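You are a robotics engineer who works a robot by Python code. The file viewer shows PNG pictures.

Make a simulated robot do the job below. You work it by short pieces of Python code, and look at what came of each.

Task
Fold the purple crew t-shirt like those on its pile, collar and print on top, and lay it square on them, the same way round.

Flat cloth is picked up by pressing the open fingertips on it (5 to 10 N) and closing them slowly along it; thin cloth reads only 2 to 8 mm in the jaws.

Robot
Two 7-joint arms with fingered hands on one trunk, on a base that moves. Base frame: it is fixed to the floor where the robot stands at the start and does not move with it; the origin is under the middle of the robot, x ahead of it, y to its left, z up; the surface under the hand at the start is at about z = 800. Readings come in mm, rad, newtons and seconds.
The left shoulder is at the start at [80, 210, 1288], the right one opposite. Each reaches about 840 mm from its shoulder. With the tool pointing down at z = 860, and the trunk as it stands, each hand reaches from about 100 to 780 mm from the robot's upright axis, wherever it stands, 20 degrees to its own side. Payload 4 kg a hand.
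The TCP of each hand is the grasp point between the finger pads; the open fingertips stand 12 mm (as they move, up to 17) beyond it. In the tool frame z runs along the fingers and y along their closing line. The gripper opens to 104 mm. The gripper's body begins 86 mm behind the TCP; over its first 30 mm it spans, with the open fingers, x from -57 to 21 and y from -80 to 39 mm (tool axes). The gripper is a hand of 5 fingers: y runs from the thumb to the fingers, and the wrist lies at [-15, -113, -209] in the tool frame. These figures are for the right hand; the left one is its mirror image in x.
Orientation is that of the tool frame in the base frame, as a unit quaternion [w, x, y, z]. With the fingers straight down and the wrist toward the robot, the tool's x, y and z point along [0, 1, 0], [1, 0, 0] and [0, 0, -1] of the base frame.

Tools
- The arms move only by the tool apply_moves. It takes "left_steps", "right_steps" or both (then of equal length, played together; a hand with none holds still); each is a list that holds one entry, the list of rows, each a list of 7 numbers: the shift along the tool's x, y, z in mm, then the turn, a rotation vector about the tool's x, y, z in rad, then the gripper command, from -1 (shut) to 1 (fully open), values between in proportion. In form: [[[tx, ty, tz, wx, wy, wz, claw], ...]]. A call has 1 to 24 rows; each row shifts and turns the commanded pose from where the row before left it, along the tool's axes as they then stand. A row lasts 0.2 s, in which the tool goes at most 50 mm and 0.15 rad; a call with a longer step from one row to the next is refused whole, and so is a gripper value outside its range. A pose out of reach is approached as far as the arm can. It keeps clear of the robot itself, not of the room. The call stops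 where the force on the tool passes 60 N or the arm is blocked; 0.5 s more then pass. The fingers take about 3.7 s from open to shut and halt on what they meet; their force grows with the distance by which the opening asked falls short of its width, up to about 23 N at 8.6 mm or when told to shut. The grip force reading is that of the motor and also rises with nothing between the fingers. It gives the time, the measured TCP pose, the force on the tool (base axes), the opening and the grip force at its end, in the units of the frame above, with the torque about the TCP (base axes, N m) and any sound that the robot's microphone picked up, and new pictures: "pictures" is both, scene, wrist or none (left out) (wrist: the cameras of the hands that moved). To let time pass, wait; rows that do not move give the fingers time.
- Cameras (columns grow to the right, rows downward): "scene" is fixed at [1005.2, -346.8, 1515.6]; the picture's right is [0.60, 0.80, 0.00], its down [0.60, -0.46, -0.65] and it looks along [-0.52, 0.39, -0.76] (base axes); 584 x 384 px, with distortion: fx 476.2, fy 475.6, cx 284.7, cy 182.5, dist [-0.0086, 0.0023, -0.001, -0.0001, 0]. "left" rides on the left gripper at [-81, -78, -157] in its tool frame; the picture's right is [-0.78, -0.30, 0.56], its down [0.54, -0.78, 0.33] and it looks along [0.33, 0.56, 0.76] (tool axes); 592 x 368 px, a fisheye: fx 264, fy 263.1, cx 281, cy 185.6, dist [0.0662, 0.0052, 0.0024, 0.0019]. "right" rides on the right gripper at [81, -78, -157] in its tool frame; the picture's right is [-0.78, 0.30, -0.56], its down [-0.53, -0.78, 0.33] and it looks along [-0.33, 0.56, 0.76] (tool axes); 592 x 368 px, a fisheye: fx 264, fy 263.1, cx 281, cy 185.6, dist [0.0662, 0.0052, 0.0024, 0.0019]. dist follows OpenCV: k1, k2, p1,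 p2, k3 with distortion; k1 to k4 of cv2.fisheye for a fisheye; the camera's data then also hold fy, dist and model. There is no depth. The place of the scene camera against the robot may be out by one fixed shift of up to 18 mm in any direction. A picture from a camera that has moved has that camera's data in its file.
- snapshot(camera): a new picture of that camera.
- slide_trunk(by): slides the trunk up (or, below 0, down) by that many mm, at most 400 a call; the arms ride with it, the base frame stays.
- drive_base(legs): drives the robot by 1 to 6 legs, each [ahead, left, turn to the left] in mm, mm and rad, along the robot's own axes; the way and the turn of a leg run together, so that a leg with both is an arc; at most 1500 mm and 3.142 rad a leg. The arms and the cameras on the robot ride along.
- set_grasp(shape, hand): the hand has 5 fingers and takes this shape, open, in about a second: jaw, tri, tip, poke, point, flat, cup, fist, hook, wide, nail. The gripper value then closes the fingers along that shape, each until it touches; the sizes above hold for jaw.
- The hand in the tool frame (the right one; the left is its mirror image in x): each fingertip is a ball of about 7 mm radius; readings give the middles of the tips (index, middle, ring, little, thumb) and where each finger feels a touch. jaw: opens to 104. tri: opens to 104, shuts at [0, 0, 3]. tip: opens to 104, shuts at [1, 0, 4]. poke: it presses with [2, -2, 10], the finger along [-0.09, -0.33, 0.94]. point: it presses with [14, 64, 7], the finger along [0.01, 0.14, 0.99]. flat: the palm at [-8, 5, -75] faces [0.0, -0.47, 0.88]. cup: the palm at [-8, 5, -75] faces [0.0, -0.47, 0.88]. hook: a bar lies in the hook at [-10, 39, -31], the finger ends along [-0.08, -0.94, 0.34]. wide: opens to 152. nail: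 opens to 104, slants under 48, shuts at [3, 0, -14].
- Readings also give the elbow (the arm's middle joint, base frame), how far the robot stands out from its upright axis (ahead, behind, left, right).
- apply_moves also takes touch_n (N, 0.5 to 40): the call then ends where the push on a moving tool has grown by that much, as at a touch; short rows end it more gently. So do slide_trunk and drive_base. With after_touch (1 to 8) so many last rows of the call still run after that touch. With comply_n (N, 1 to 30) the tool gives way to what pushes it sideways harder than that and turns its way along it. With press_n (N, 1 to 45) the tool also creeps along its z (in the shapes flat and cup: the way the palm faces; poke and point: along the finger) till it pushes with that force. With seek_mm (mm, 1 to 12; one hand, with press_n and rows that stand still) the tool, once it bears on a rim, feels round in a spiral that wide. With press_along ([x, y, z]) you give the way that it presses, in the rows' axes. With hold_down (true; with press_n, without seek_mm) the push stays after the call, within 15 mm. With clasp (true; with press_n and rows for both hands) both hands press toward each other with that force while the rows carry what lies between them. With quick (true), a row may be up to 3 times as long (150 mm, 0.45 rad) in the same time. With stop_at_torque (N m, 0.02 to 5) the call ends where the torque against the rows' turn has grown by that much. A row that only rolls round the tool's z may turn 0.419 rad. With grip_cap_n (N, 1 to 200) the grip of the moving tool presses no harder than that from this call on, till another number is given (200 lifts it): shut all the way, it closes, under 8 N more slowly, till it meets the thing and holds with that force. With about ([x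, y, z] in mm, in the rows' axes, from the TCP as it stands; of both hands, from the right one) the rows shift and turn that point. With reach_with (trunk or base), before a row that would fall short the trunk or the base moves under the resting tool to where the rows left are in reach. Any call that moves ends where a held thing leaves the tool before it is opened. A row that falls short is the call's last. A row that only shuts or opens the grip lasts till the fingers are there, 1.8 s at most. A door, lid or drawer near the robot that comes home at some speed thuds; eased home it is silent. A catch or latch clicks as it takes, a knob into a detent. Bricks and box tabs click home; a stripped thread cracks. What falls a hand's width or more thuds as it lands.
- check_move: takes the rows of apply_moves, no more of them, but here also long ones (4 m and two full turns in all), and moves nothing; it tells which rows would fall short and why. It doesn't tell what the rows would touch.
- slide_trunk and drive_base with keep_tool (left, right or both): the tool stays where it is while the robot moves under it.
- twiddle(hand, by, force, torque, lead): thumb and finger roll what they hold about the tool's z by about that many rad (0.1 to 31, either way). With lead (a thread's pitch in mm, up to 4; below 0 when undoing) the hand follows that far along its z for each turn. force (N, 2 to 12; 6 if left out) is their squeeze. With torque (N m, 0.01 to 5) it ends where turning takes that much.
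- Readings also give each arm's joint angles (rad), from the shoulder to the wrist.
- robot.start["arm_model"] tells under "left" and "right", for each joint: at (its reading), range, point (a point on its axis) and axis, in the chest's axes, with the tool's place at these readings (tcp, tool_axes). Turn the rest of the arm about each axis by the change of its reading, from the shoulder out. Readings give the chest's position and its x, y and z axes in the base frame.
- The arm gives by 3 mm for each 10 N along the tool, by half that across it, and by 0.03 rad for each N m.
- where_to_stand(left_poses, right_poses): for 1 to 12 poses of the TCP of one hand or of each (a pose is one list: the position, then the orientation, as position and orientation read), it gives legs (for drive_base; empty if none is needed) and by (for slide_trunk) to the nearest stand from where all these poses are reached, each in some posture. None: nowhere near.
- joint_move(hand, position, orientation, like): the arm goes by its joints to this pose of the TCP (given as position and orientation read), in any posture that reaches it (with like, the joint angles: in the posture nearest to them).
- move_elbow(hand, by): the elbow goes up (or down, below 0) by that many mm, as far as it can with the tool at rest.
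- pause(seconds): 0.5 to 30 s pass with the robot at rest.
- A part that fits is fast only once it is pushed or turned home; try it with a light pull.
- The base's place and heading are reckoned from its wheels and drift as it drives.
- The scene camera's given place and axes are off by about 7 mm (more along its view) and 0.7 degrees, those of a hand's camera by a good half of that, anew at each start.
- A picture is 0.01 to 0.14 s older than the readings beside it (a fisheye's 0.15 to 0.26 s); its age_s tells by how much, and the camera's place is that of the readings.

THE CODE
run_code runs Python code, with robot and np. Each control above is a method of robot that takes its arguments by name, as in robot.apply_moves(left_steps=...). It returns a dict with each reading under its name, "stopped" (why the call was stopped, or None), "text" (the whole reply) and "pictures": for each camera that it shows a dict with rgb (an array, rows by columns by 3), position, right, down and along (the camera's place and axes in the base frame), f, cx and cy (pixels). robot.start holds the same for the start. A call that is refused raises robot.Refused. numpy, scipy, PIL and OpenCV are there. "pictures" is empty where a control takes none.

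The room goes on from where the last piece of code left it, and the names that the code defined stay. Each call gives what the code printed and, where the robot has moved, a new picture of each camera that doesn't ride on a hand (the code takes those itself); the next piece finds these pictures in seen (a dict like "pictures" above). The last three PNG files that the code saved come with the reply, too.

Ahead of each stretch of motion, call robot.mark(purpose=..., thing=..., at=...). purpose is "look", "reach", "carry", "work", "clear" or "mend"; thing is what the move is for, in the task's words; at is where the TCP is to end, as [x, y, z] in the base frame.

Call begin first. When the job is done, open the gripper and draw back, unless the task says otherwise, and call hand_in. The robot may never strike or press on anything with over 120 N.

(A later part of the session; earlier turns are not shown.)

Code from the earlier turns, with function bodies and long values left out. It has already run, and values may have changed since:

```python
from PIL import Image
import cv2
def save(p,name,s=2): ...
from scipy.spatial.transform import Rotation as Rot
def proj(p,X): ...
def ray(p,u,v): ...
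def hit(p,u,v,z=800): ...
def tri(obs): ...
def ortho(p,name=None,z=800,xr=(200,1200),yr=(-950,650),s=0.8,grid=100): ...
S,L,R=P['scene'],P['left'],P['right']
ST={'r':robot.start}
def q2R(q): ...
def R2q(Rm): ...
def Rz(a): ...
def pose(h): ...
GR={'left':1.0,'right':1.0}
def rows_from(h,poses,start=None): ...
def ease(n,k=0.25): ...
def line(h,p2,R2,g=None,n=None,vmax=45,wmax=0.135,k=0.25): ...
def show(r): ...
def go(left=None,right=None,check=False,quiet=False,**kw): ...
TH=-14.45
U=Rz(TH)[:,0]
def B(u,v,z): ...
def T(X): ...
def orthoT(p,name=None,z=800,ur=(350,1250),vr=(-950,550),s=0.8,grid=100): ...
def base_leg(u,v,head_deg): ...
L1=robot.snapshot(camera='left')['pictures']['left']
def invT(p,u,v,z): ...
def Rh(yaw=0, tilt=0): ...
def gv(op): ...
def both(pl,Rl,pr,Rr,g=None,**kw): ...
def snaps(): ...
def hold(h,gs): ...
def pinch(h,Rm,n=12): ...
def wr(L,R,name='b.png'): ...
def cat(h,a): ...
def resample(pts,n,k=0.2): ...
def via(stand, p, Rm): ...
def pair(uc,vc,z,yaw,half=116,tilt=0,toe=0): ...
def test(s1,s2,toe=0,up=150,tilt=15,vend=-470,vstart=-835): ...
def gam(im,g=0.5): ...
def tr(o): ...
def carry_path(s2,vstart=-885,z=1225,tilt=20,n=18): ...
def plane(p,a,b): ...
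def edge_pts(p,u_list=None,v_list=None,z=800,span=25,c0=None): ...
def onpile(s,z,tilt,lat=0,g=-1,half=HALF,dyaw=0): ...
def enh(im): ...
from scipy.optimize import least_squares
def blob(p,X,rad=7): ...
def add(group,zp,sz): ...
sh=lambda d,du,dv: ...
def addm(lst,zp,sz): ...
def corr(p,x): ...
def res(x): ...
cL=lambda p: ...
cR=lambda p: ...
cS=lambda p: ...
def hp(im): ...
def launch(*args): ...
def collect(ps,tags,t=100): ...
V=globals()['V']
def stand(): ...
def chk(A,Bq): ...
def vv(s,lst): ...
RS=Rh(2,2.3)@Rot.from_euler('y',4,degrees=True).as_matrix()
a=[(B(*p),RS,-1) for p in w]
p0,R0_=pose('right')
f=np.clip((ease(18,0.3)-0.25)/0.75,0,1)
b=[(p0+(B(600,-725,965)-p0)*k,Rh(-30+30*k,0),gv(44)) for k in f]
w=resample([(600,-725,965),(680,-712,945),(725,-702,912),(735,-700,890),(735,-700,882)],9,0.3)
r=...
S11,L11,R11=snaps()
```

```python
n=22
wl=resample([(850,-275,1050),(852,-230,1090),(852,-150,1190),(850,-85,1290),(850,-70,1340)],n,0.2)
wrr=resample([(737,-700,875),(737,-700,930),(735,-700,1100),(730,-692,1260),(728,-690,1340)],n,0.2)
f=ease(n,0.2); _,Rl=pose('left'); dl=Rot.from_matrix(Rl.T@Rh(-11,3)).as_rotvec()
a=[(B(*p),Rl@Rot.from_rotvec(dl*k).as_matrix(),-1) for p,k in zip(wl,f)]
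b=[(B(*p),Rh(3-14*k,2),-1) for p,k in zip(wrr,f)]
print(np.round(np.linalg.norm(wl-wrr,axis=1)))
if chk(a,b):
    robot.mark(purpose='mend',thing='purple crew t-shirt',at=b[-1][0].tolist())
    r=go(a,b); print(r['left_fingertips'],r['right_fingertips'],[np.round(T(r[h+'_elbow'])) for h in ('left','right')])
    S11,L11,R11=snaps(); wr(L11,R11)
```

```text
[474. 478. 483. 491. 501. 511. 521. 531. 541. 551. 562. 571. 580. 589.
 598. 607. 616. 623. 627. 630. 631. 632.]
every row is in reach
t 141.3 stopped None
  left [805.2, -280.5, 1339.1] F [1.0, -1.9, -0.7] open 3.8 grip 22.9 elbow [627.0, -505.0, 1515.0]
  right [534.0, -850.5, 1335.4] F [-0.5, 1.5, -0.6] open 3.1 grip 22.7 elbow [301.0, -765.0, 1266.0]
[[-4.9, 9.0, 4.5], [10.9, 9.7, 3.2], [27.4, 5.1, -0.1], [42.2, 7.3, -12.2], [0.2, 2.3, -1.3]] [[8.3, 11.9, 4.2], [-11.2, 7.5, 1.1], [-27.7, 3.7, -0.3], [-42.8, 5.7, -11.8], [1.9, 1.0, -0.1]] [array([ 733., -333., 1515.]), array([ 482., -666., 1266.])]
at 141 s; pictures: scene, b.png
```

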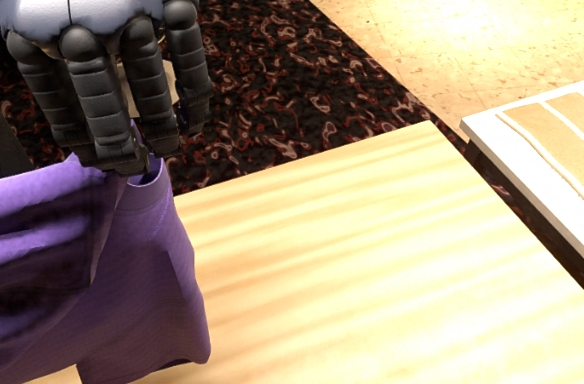

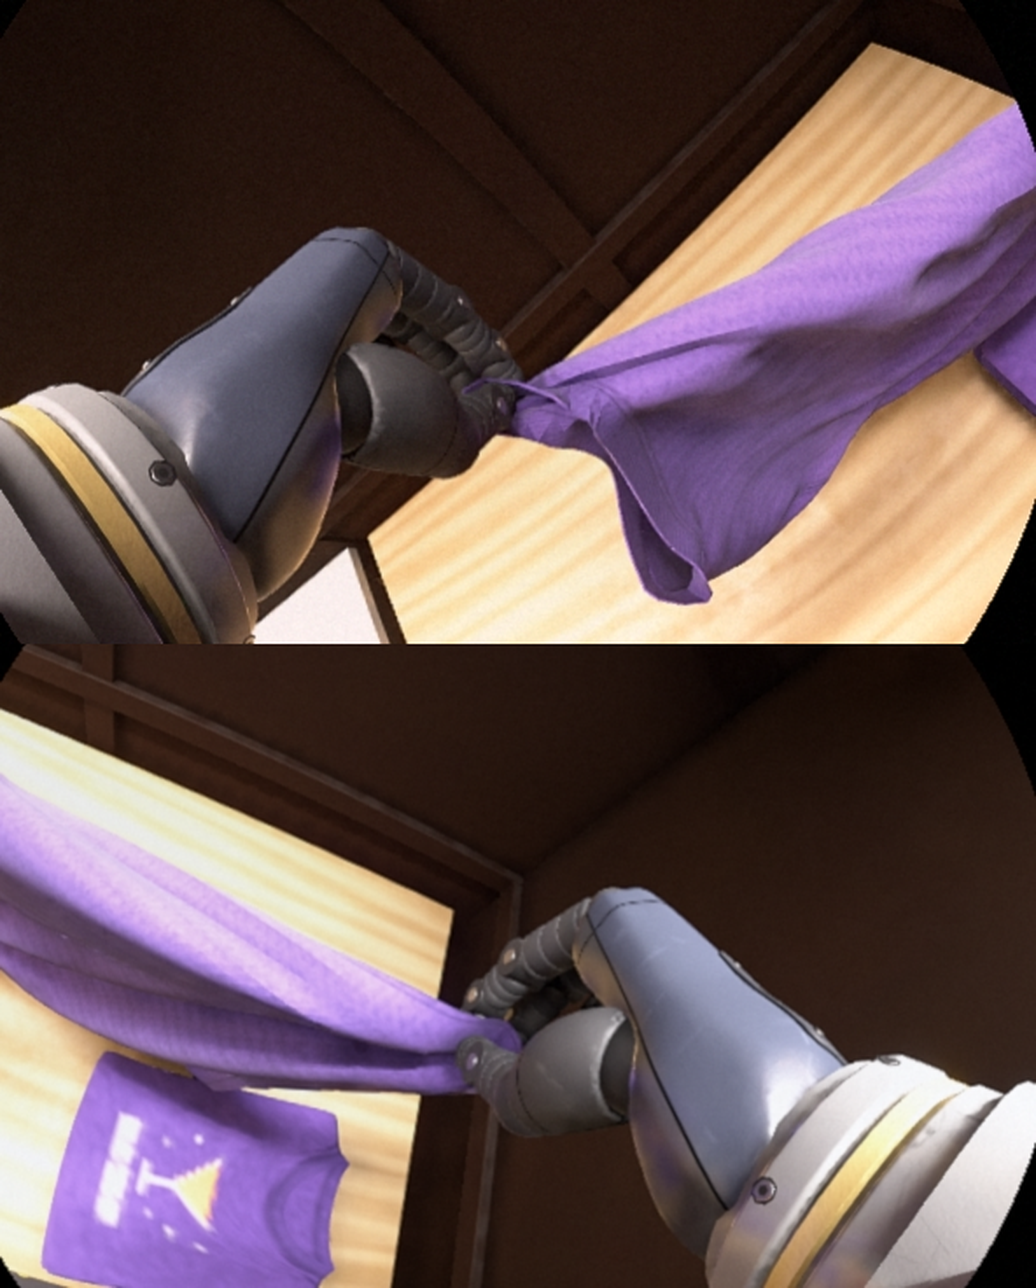

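```python
SB=(285,-70,2)
robot.mark(purpose='mend',thing='purple crew t-shirt',at=B(780,-40,1335).tolist())
r=robot.drive_base(legs=[base_leg(*SB)]); ST['r']=r; show(r); print(stand(),T(pose('left')[0]),T(pose('right')[0]),r['left_fingertips'],r['right_fingertips'])
S11,L11,R11=snaps(); wr(L11,R11); Image.fromarray(gam(S11['rgb'],0.7)).resize((1168,768),Image.LANCZOS).save('s.png')
```

```text
t 145.7 stopped None
  left [690.6, 413.2, 1338.9] F [-0.6, -2.0, -1.2] open 3.1 grip 23.2 elbow [657.0, 135.0, 1478.0]
  right [748.0, -216.1, 1335.8] F [-0.4, 3.5, -0.8] open 2.8 grip 22.7 elbow [503.0, -263.0, 1266.0]
(np.float64(281.0), np.float64(-85.0), np.float64(1.6)) [ 565.64552162  572.45763501 1338.9       ] [ 778.26211785  -22.6116324  1335.8       ] [[-7.9, 9.2, 4.3], [10.6, 8.5, 2.6], [27.4, 5.1, -0.1], [42.2, 7.3, -12.2], [-1.5, 3.2, -1.0]] [[9.4, 11.6, 4.2], [-11.2, 7.5, 1.1], [-27.7, 3.7, -0.3], [-42.8, 5.7, -11.8], [1.9, 1.0, -0.1]]
at 146 s; pictures: scene, b.png, s.png
```

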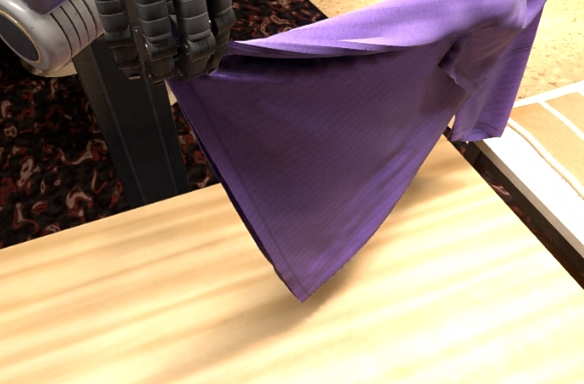

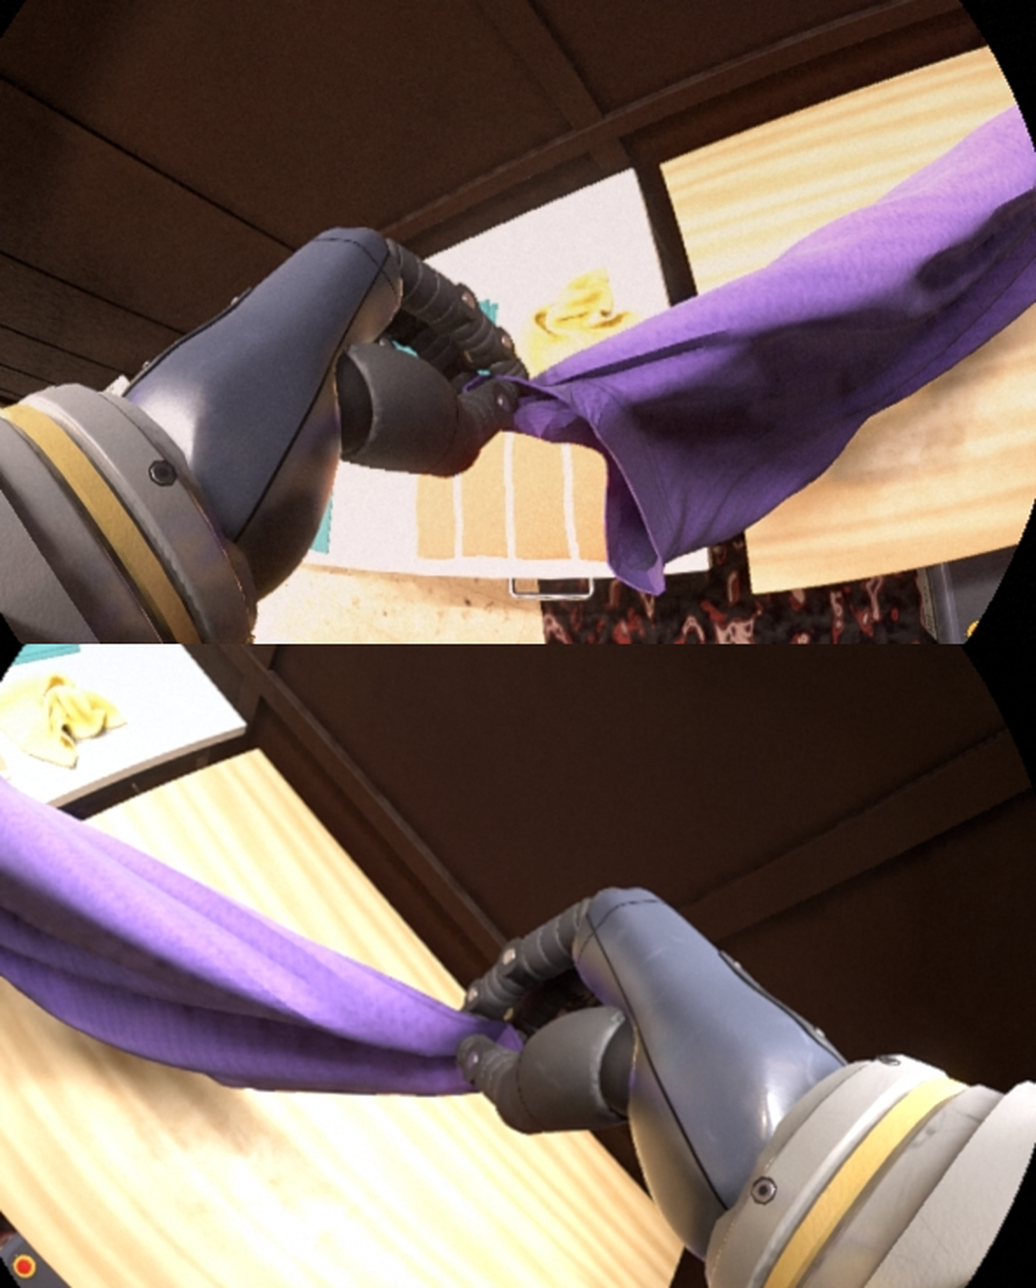

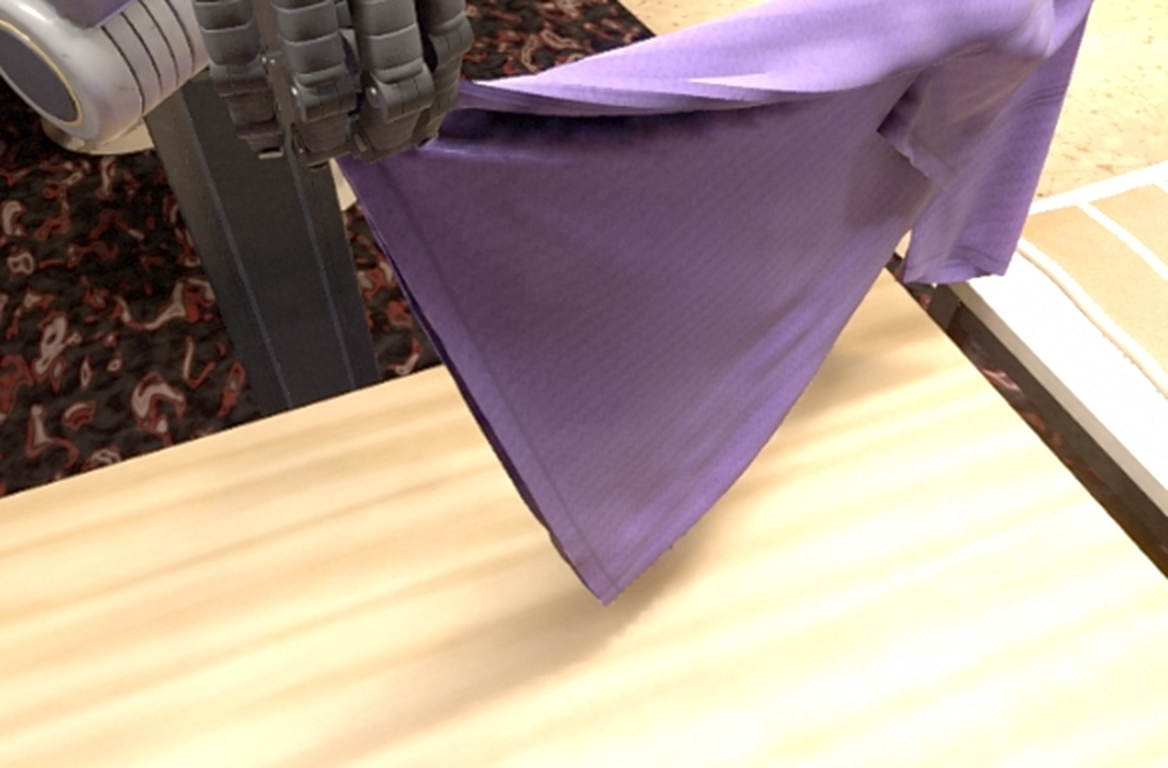

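```python
TH0=-14.45; U0=Rz(TH0)[:,0]; V0=Rz(TH0)[:,1]; OFF=np.zeros(3)
def B(u,v,z): return U*u+V*v+np.array([0,0,z])+OFF
def T(X): X=np.asarray(X,float)-OFF; return np.array([X@U,X@V,X[2]])
_o=orthoT
def orthoT(p,*a,**k):
    q=dict(p); q['position']=p['position']-OFF; return _o(q,*a,**k)
def edges(p,kind,c0,ws,span=35,sign=1):
    g=cv2.cvtColor(p['rgb'],cv2.COLOR_RGB2GRAY).astype(np.float32); rb=p['rgb'][...,0].astype(np.float32)-p['rgb'][...,2]; ts=np.arange(-span,span,0.5)*sign; out=[]
    for w in ws:
        X=np.array([B(w,c0+t,800) if kind=='v' else B(c0+t,w,800) for t in ts]); uv=proj(p,X).astype(np.float32)
        if uv.min()<2 or uv[:,0].max()>g.shape[1]-3 or uv[:,1].max()>g.shape[0]-3: continue
        I=cv2.remap(g,uv[None,:,0],uv[None,:,1],cv2.INTER_LINEAR)[0]; C_=cv2.remap(rb,uv[None,:,0],uv[None,:,1],cv2.INTER_LINEAR)[0]
        if I[-10:].min()<170 or I.min()>70 or C_[-10:].mean()<12: continue
        k0=np.where(I<70)[0][-1]; m=(I[max(0,k0-8):k0+1].min()+I[-10:].mean())/2; k=k0+np.argmax(I[k0:]>m)
        if k-k0<24: out.append(X[k])
    return out
Sc,Lc0,Rc0=cS(S),cL(L),cR(R)
for nm,p in [('S',Sc),('L',Lc0),('R',Rc0),('L1',cL(L1))]:
    print(nm,[np.round(np.median([T(x)[i] for x in e]),1) if e else None for e,i in [(edges(p,'u',445,range(-300,500,40)),0),(edges(p,'u',1200,range(-800,500,40),sign=-1),0),(edges(p,'v',530,range(460,1180,40),sign=-1),1)]])
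```

```text
S [np.float64(447.0), None, np.float64(537.0)]
L [np.float64(441.8), np.float64(1198.3), np.float64(538.0)]
R [np.float64(441.5), np.float64(1191.5), None]
L1 [None, np.float64(1199.5), np.float64(543.0)]
at 146 s; pictures: none, as the robot has not moved
```

```python
def reloc(pics):
    global TH,U,V,OFF
    E=[]
    for p in pics:
        E+=[(x,0,443) for x in edges(p,'u',443,range(-880,520,25))]+[(x,0,1196) for x in edges(p,'u',1196,range(-880,520,25),span=50,sign=-1)]
        E+=[(x,1,538) for x in edges(p,'v',538,range(470,1180,25),span=45,sign=-1)]+[(x,1,-920) for x in edges(p,'v',-920,range(470,1180,25),span=45)]
    X=np.array([e[0] for e in E]); I=np.array([e[1] for e in E]); C_=np.array([e[2] for e in E])
    x0=np.array([TH,OFF[0],OFF[1]])
    def f(x):
        Y=(X-np.array([x[1],x[2],0]))@Rz(x[0]); return np.r_[np.where(I==0,Y[:,0],Y[:,1])-C_,(x-x0)*[1,.05,.05]]
    s_=least_squares(f,x0,loss='soft_l1',f_scale=2); TH=s_.x[0]; OFF=np.array([s_.x[1],s_.x[2],0]); U=Rz(TH)[:,0]; V=Rz(TH)[:,1]
    print('reloc',np.round(s_.x,1),{c:(int((C_==c).sum()),round(float(np.median(s_.fun[:-3][C_==c])),1)) for c in set(C_)})
def sceneT(p):
    p=cS(p); D=Rz(TH-TH0); q=dict(p)
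    for k in ('right','down','along'): q[k]=D@p[k]
    q['position']=D@p['position']+OFF; return q
reloc([cL(L11),cR(R11)]); reloc([cL(L11),cR(R11)])
def base_leg(u,v,head_deg):
    x,y,hd=ST['r']['robot x, y, heading']
    d=B(u,v,0)[:2]-np.array([x,y]); th=np.radians(TH+head_deg)-hd
    a=-(hd+th/2); d=np.array([[np.cos(a),-np.sin(a)],[np.sin(a),np.cos(a)]])@d
    d/=np.sinc(th/2/np.pi); return [float(d[0]),float(d[1]),float(th)]
print(stand(),T(pose('left')[0]),T(pose('right')[0]))
q=sceneT(S11)
print('hem corner',[np.round(T(hit(q,304,301,z))) for z in (850,880,910,940)],'sleeve',[np.round(T(hit(q,502,137,z))) for z in (850,880,910,940)])
def rigid(c0,ang0,c1,ang1,D,n,t0,t1,k=0.3,y0=0,y1=0):
    A=[];Bq=[]
    for f in ease(n,k):
        c=np.array(c0)+(np.array(c1)-c0)*f; an=np.radians(ang0+(ang1-ang0)*f); s_=np.array([-np.sin(an),np.cos(an),0])*D/2
        Rm=Rh(y0+(y1-y0)*f,t0+(t1-t0)*f); A.append((B(*(c+s_)),Rm,-1));Bq.append((B(*(c-s_)),Rm,-1))
    return A,Bq
pl,pr=T(pose('left')[0]),T(pose('right')[0]); d=pl-pr; ang=np.degrees(np.arctan2(-d[0],d[1])); print(ang,np.linalg.norm(d))
A1,B1=rigid((pl+pr)/2,ang,(985,-60,1350),-4,634,17,3,18,y0=ang,y1=-3)
A2,B2=rigid((985,-60,1350),-4,(535,-60,825),-4,634,6,18,0,k=0,y0=-3,y1=-3)
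ok=chk(A1+A2,B1+B2)
```

```text
reloc [-13.1  -5.2  -0.9] {np.int64(538): (26, -0.2), np.int64(443): (13, -0.8), np.int64(1196): (60, -0.2)}
reloc [-13.2  -5.3  -0.5] {np.int64(-920): (3, 22.2), np.int64(538): (25, -0.8), np.int64(443): (12, -1.2), np.int64(1196): (62, 0.0)}
(np.float64(284.0), np.float64(-90.0), np.float64(0.3)) [ 583.46729006  561.16730653 1338.9       ] [ 782.57885322  -38.55582577 1335.8       ]
hem corner [array([770.,  79., 850.]), array([783.,  72., 880.]), array([797.,  65., 910.]), array([810.,  58., 940.])] sleeve [array([583., 602., 850.]), array([605., 572., 880.]), array([627., 542., 910.]), array([648., 511., 940.])]
18.366466147355098 631.9199791112795
every row is in reach
at 147 s; pictures: scene
```

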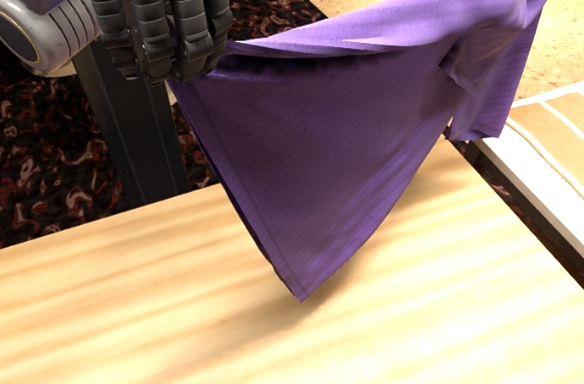

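```python
nrm=np.array([0.981,-0.192,0]); cend=np.array([538.,-65,0])
A1,B1=rigid((pl+pr)/2,ang,cend+nrm*480+[0,0,1345],-11,648,17,3,22,y0=ang,y1=-8)
way=[(480,1345,22),(474,1305,22),(455,1285,22)]+[(12+cat(h,22)*1.0,815+h,22*h/450) for h in np.linspace(440,14,25)]+[(0,828,0)]
w=np.array(way); pts=resample(np.c_[w[:,0],np.zeros(len(w)),w[:,1],w[:,2]],24,0.1); print(np.round(pts[:,[0,2]]).astype(int).tolist())
s_=np.array([0.192,0.981,0])*650/2
A2=[(B(*(cend+nrm*d+s_+[0,0,z])),Rh(-8,t),-1) for d,_,z,t in pts]; B2=[(B(*(cend+nrm*d-s_+[0,0,z])),Rh(-8,t),-1) for d,_,z,t in pts]
if chk(A1[1::2]+A2[1::2],B1[1::2]+B2[1::2]):
    robot.mark(purpose='mend',thing='purple crew t-shirt',at=B2[-1][0].tolist())
    r=go(A1,B1); print(r['left_fingertips'],r['right_fingertips'])
    S11,L11,R11=snaps(); wr(L11,R11)
```

```text
[[479, 1338], [476, 1317], [460, 1290], [431, 1274], [401, 1259], [375, 1238], [352, 1214], [330, 1190], [307, 1166], [284, 1141], [261, 1117], [238, 1093], [215, 1068], [193, 1044], [170, 1019], [148, 994], [126, 969], [104, 944], [82, 919], [61, 893], [41, 866], [22, 838], [7, 828], [0, 828]]
every row is in reach
Traceback (most recent call last):
  File "code68", line 10, in <module>
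    r=go(A1,B1); print(r['left_fingertips'],r['right_fingertips'])
  File "code3", line 34, in go
    r=robot.apply_moves(**a,**kw); ST['r']=r
Refused: row 6 steps farther than a row can; nothing moved
at 147 s; pictures: scene
```

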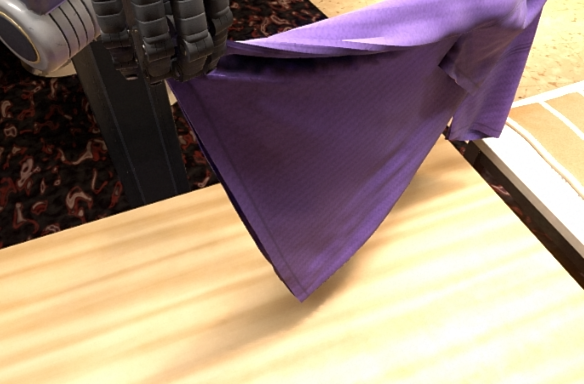

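```python
A1,B1=rigid((pl+pr)/2,ang,cend+nrm*480+[0,0,1345],-11,648,24,3,22,y0=ang,y1=-8)
r=go(A1,B1); print(r['left_fingertips'],r['right_fingertips'])
S11,L11,R11=snaps(); wr(L11,R11)
```

```text
t 153.3 stopped None
  left [1074.4, -88.1, 1344.5] F [-0.7, -2.6, 0.4] open 3.1 grip 22.9 elbow [631.0, -124.0, 1445.0]
  right [808.4, -679.2, 1344.1] F [-0.4, 3.4, 0.1] open 2.8 grip 23.1 elbow [525.0, -446.0, 1274.0]
[[-8.6, 7.6, 2.4], [10.6, 8.5, 2.6], [27.4, 5.1, -0.1], [42.2, 7.3, -12.2], [-1.4, 3.1, -1.8]] [[9.4, 11.6, 4.2], [-11.2, 7.5, 1.1], [-27.7, 3.7, -0.3], [-42.8, 5.7, -11.8], [1.9, 1.0, -0.1]]
at 153 s; pictures: scene, b.png
```

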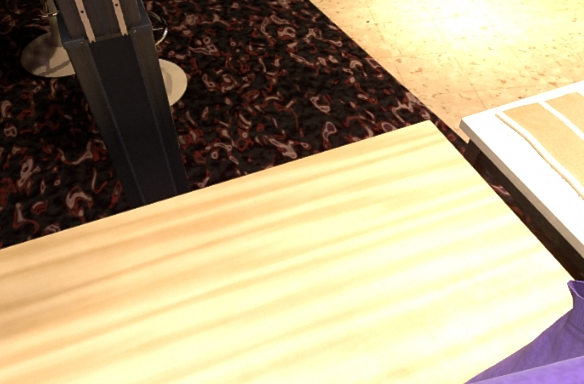

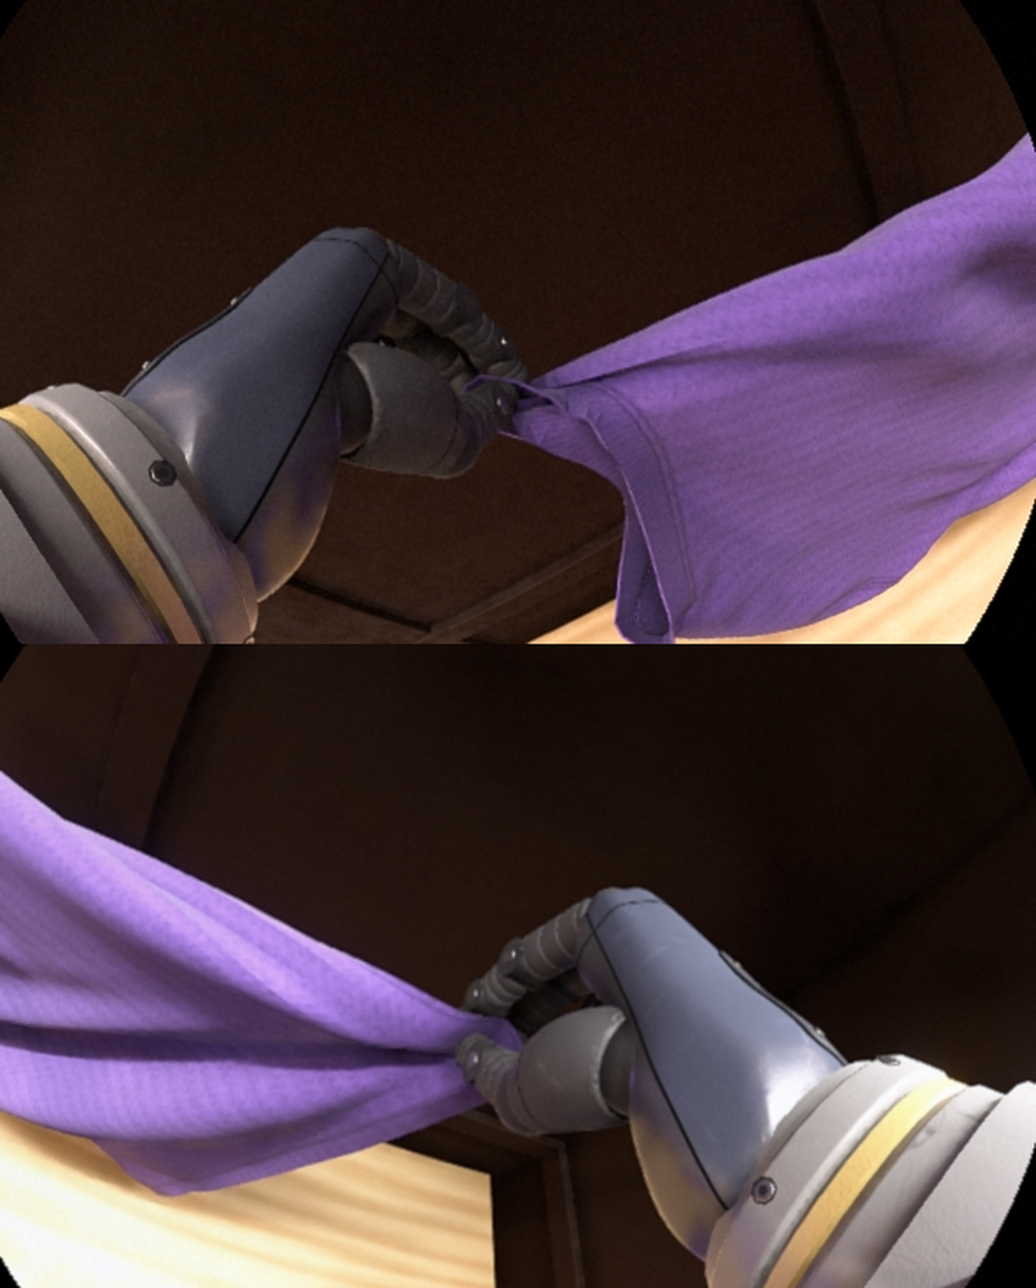

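```python
if chk(A2,B2):
    r=go(A2,B2); print(r['left_fingertips'],r['right_fingertips'])
    S11,L11,R11=snaps(); wr(L11,R11)
    orthoT(sceneT(S11),'a.png',z=804,ur=(400,1100),vr=(-500,450),s=1.2,grid=50)
```

```text
every row is in reach
t 160.2 stopped None
  left [639.9, 109.4, 825.3] F [0.5, -0.8, 0.7] open 3.5 grip 23.4 elbow [482.0, -86.0, 1185.0]
  right [368.9, -480.6, 829.4] F [0.6, 3.7, 2.1] open 2.8 grip 22.5 elbow [58.0, -365.0, 1241.0]
[[-8.6, 7.6, 2.4], [10.6, 8.5, 2.6], [27.4, 5.1, -0.1], [42.2, 7.3, -12.2], [-1.4, 3.1, -1.8]] [[9.4, 11.6, 4.2], [-11.2, 7.5, 1.1], [-27.7, 3.7, -0.3], [-42.8, 5.7, -11.8], [1.9, 1.0, -0.1]]
at 160 s; pictures: scene, b.png, a.png
```

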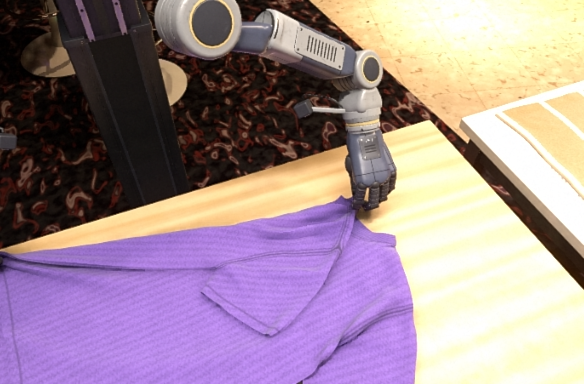

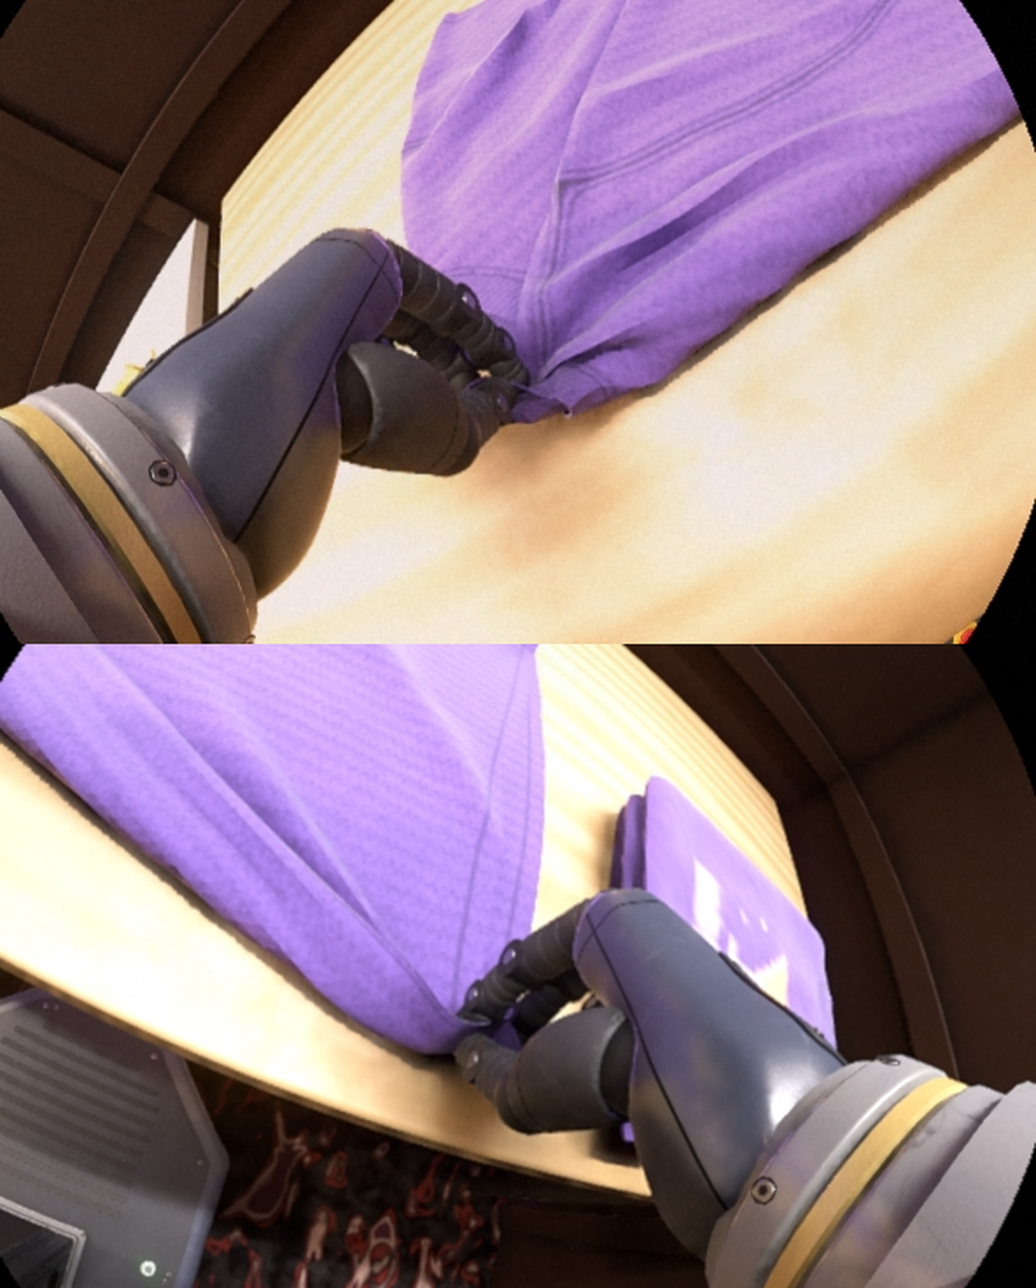

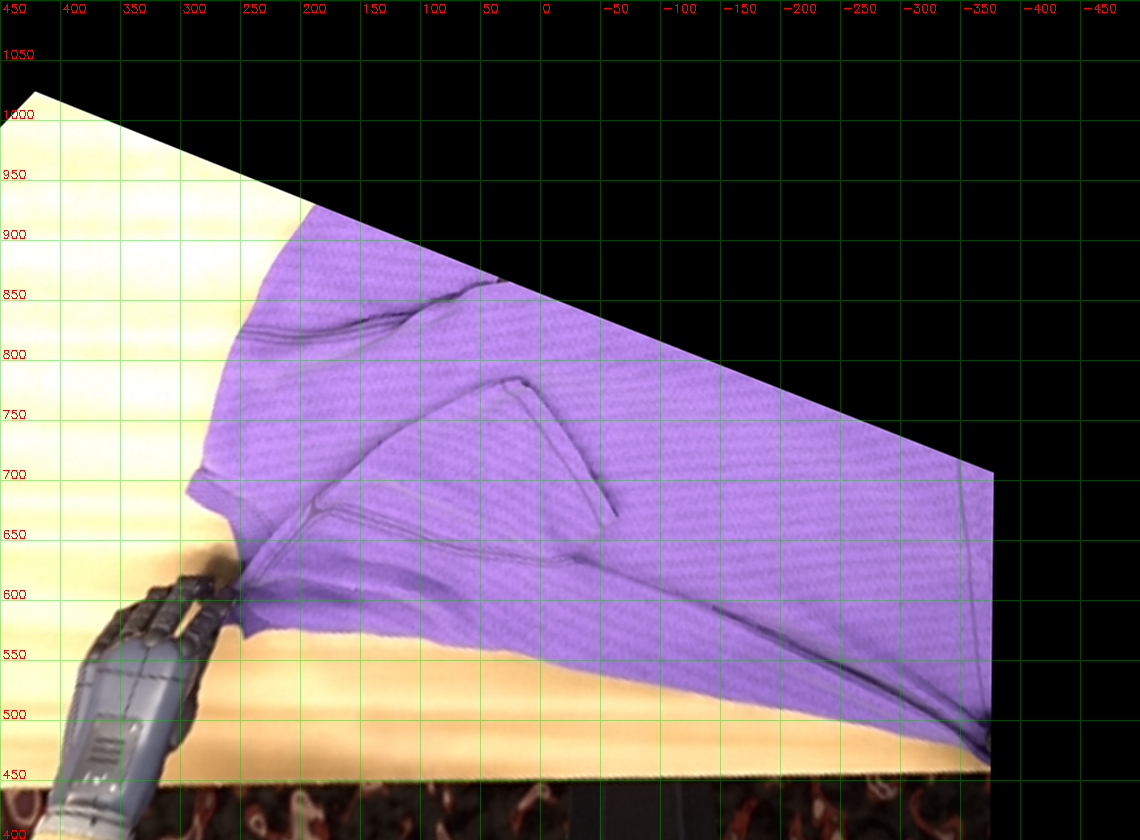

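```python
print(TH,OFF,GR)
print(ST['r']['text'])
S,L,R_=snaps()
wr(L,R_)
```

```text
-13.154798513980678 [-5.26836528 -0.45449674  0.        ] {'left': -1, 'right': -1}
t: 160.2
left_position: [639.9, 109.4, 825.3]
left_orientation: [0.003, 0.825, 0.566, 0.001]
left_wrist_force: [0.5, -0.8, 0.7]
left_torque: [0.02, 0.07, 0.03]
left_opening: 3.5
left_grasp_force: 23.4
left_shape: jaw
left_fingertips: [[-8.6, 7.6, 2.4], [10.6, 8.5, 2.6], [27.4, 5.1, -0.1], [42.2, 7.3, -12.2], [-1.4, 3.1, -1.8]]
left_joint angles: [-0.536, 0.52, 2.288, 1.272, 0.243, -1.169, -2.044]
left_elbow: [482.0, -86.0, 1185.0]
right_position: [368.9, -480.6, 829.4]
right_orientation: [-0.005, 0.825, 0.566, 0.0]
right_wrist_force: [0.6, 3.7, 2.1]
right_torque: [-0.45, 0.34, -0.23]
right_opening: 2.8
right_grasp_force: 22.5
right_shape: jaw
right_fingertips: [[9.4, 11.6, 4.2], [-11.2, 7.5, 1.1], [-27.7, 3.7, -0.3], [-42.8, 5.7, -11.8], [1.9, 1.0, -0.1]]
right_joint angles: [-0.206, -0.785, 0.293, 1.497, 0.71, -0.129, -0.468]
right_elbow: [58.0, -365.0, 1241.0]
left joints allow a turn about the tool's z of: [2.094, -6.283]
right joints allow a turn about the tool's z of: [0.175, -4.712]
trunk travel left (down, up): [-814.0, 26.0]
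robot x, y, heading: [250.8, -153.0, -0.225]
stands out: [370.0, 270.0, 420.0, 360.0]
chest position: [252.8, -152.3, 1443.2]
chest axes: [[0.9752, -0.2212, -0.0009], [0.2212, 0.9752, 0.0003], [0.0008, -0.0004, 1.0]]
at 160 s; pictures: b.png
```

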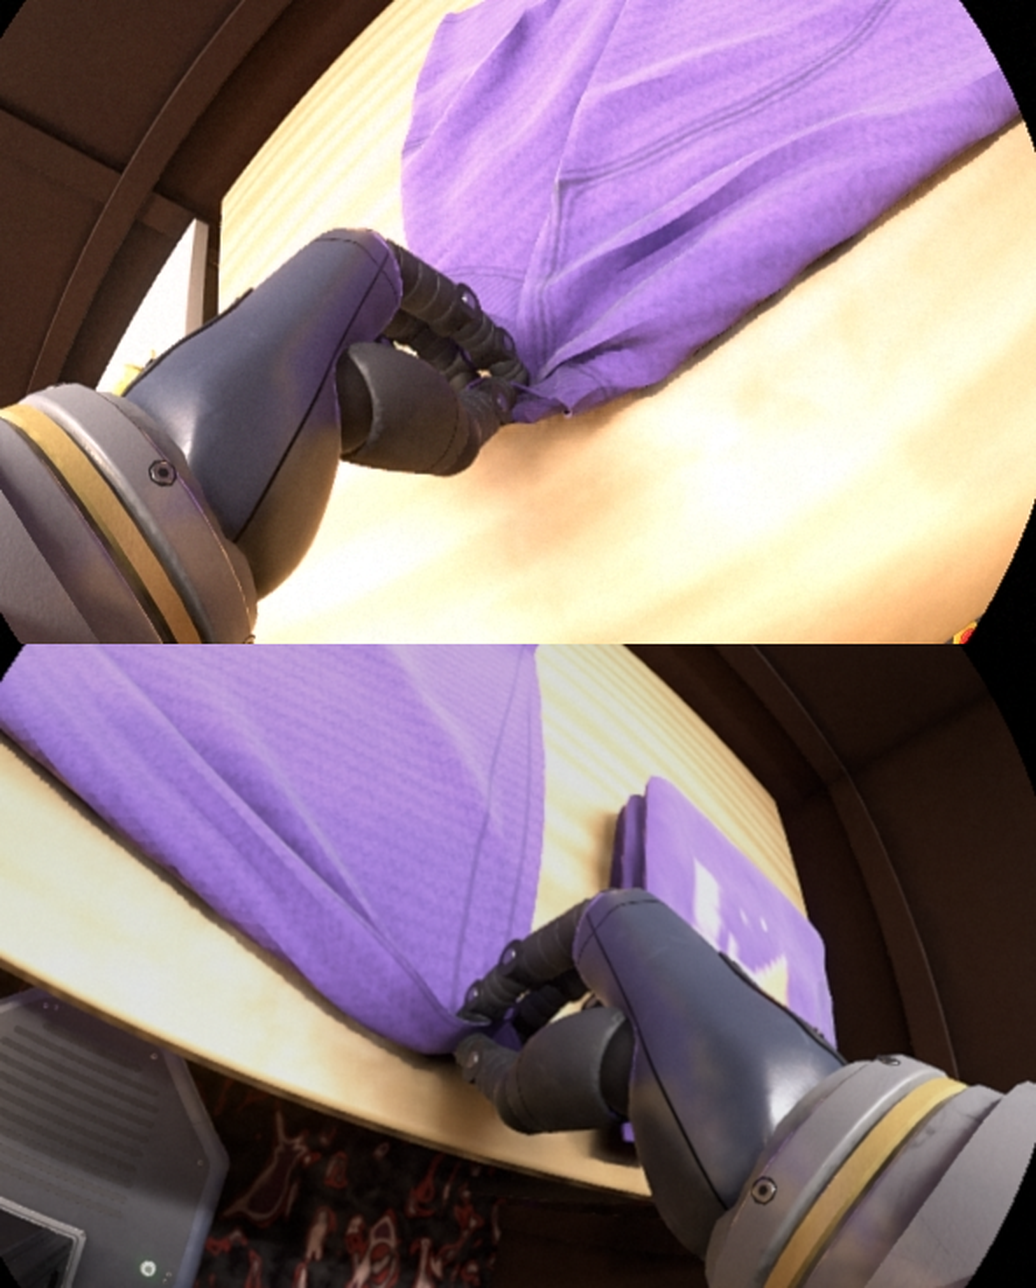

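```python
save(S,'s.png')
a=orthoT(sceneT(S),'o1.png',z=804,ur=(400,1200),vr=(-560,520),s=1.0,grid=100)
b=orthoT(cR(R_),'o2.png',z=804,ur=(400,1200),vr=(-560,520),s=1.0,grid=100)
```

```text
at 160 s; pictures: s.png, o1.png, o2.png
```

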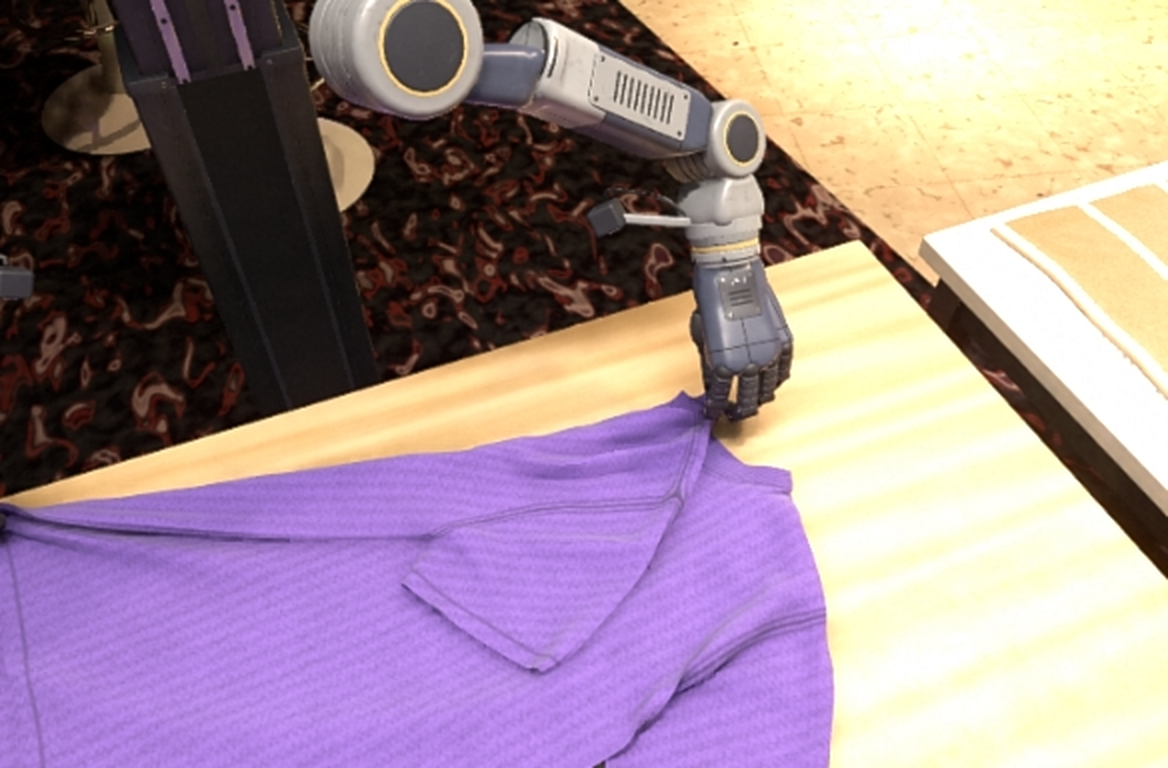

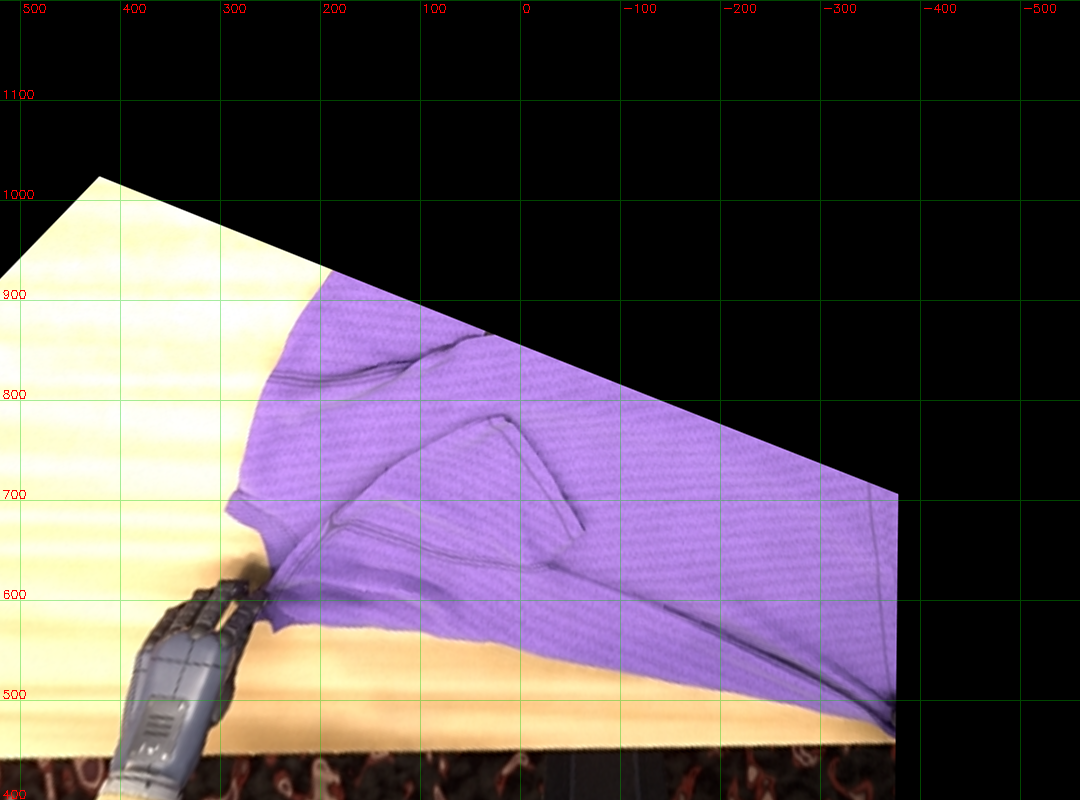

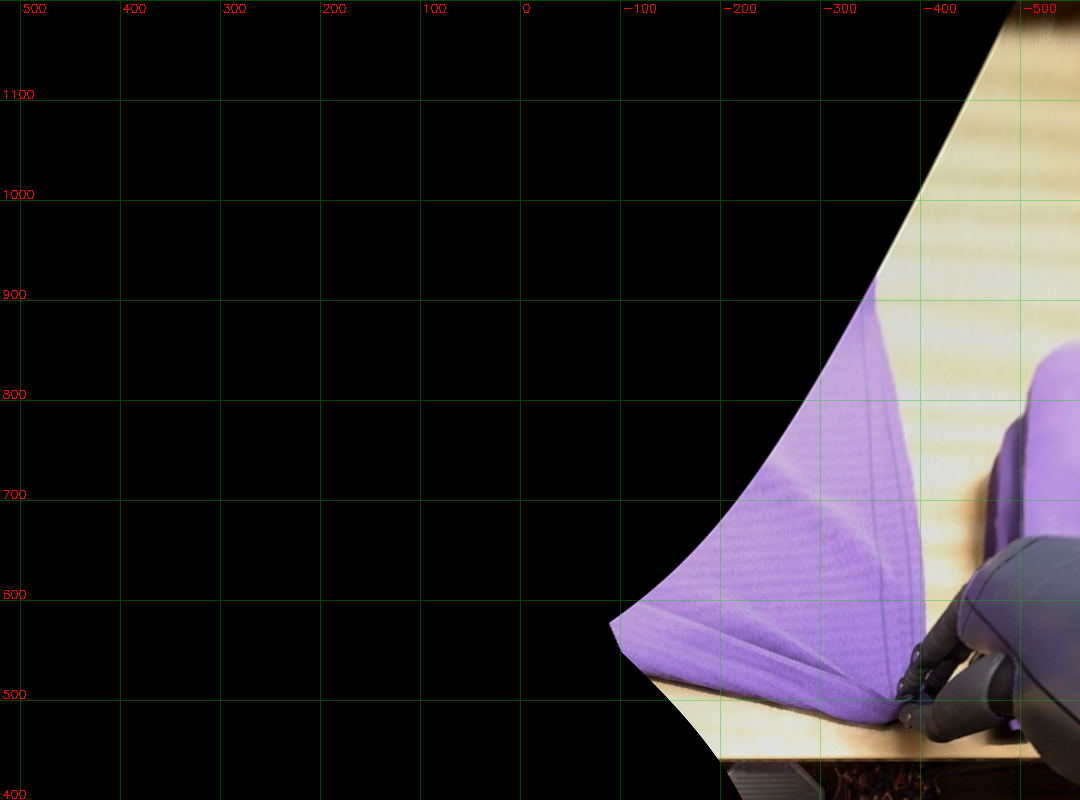

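```python
im=S['rgb'][170:300,300:440]
Image.fromarray(im).resize((1120,1040),Image.LANCZOS).save('z1.png')
save(robot.start['pictures']['scene'],'z2.png')
im=L['rgb'][80:260,210:400]
Image.fromarray(im).resize((1140,1080),Image.LANCZOS).save('z3.png')
```

```text
at 160 s; pictures: z1.png, z2.png, z3.png
```

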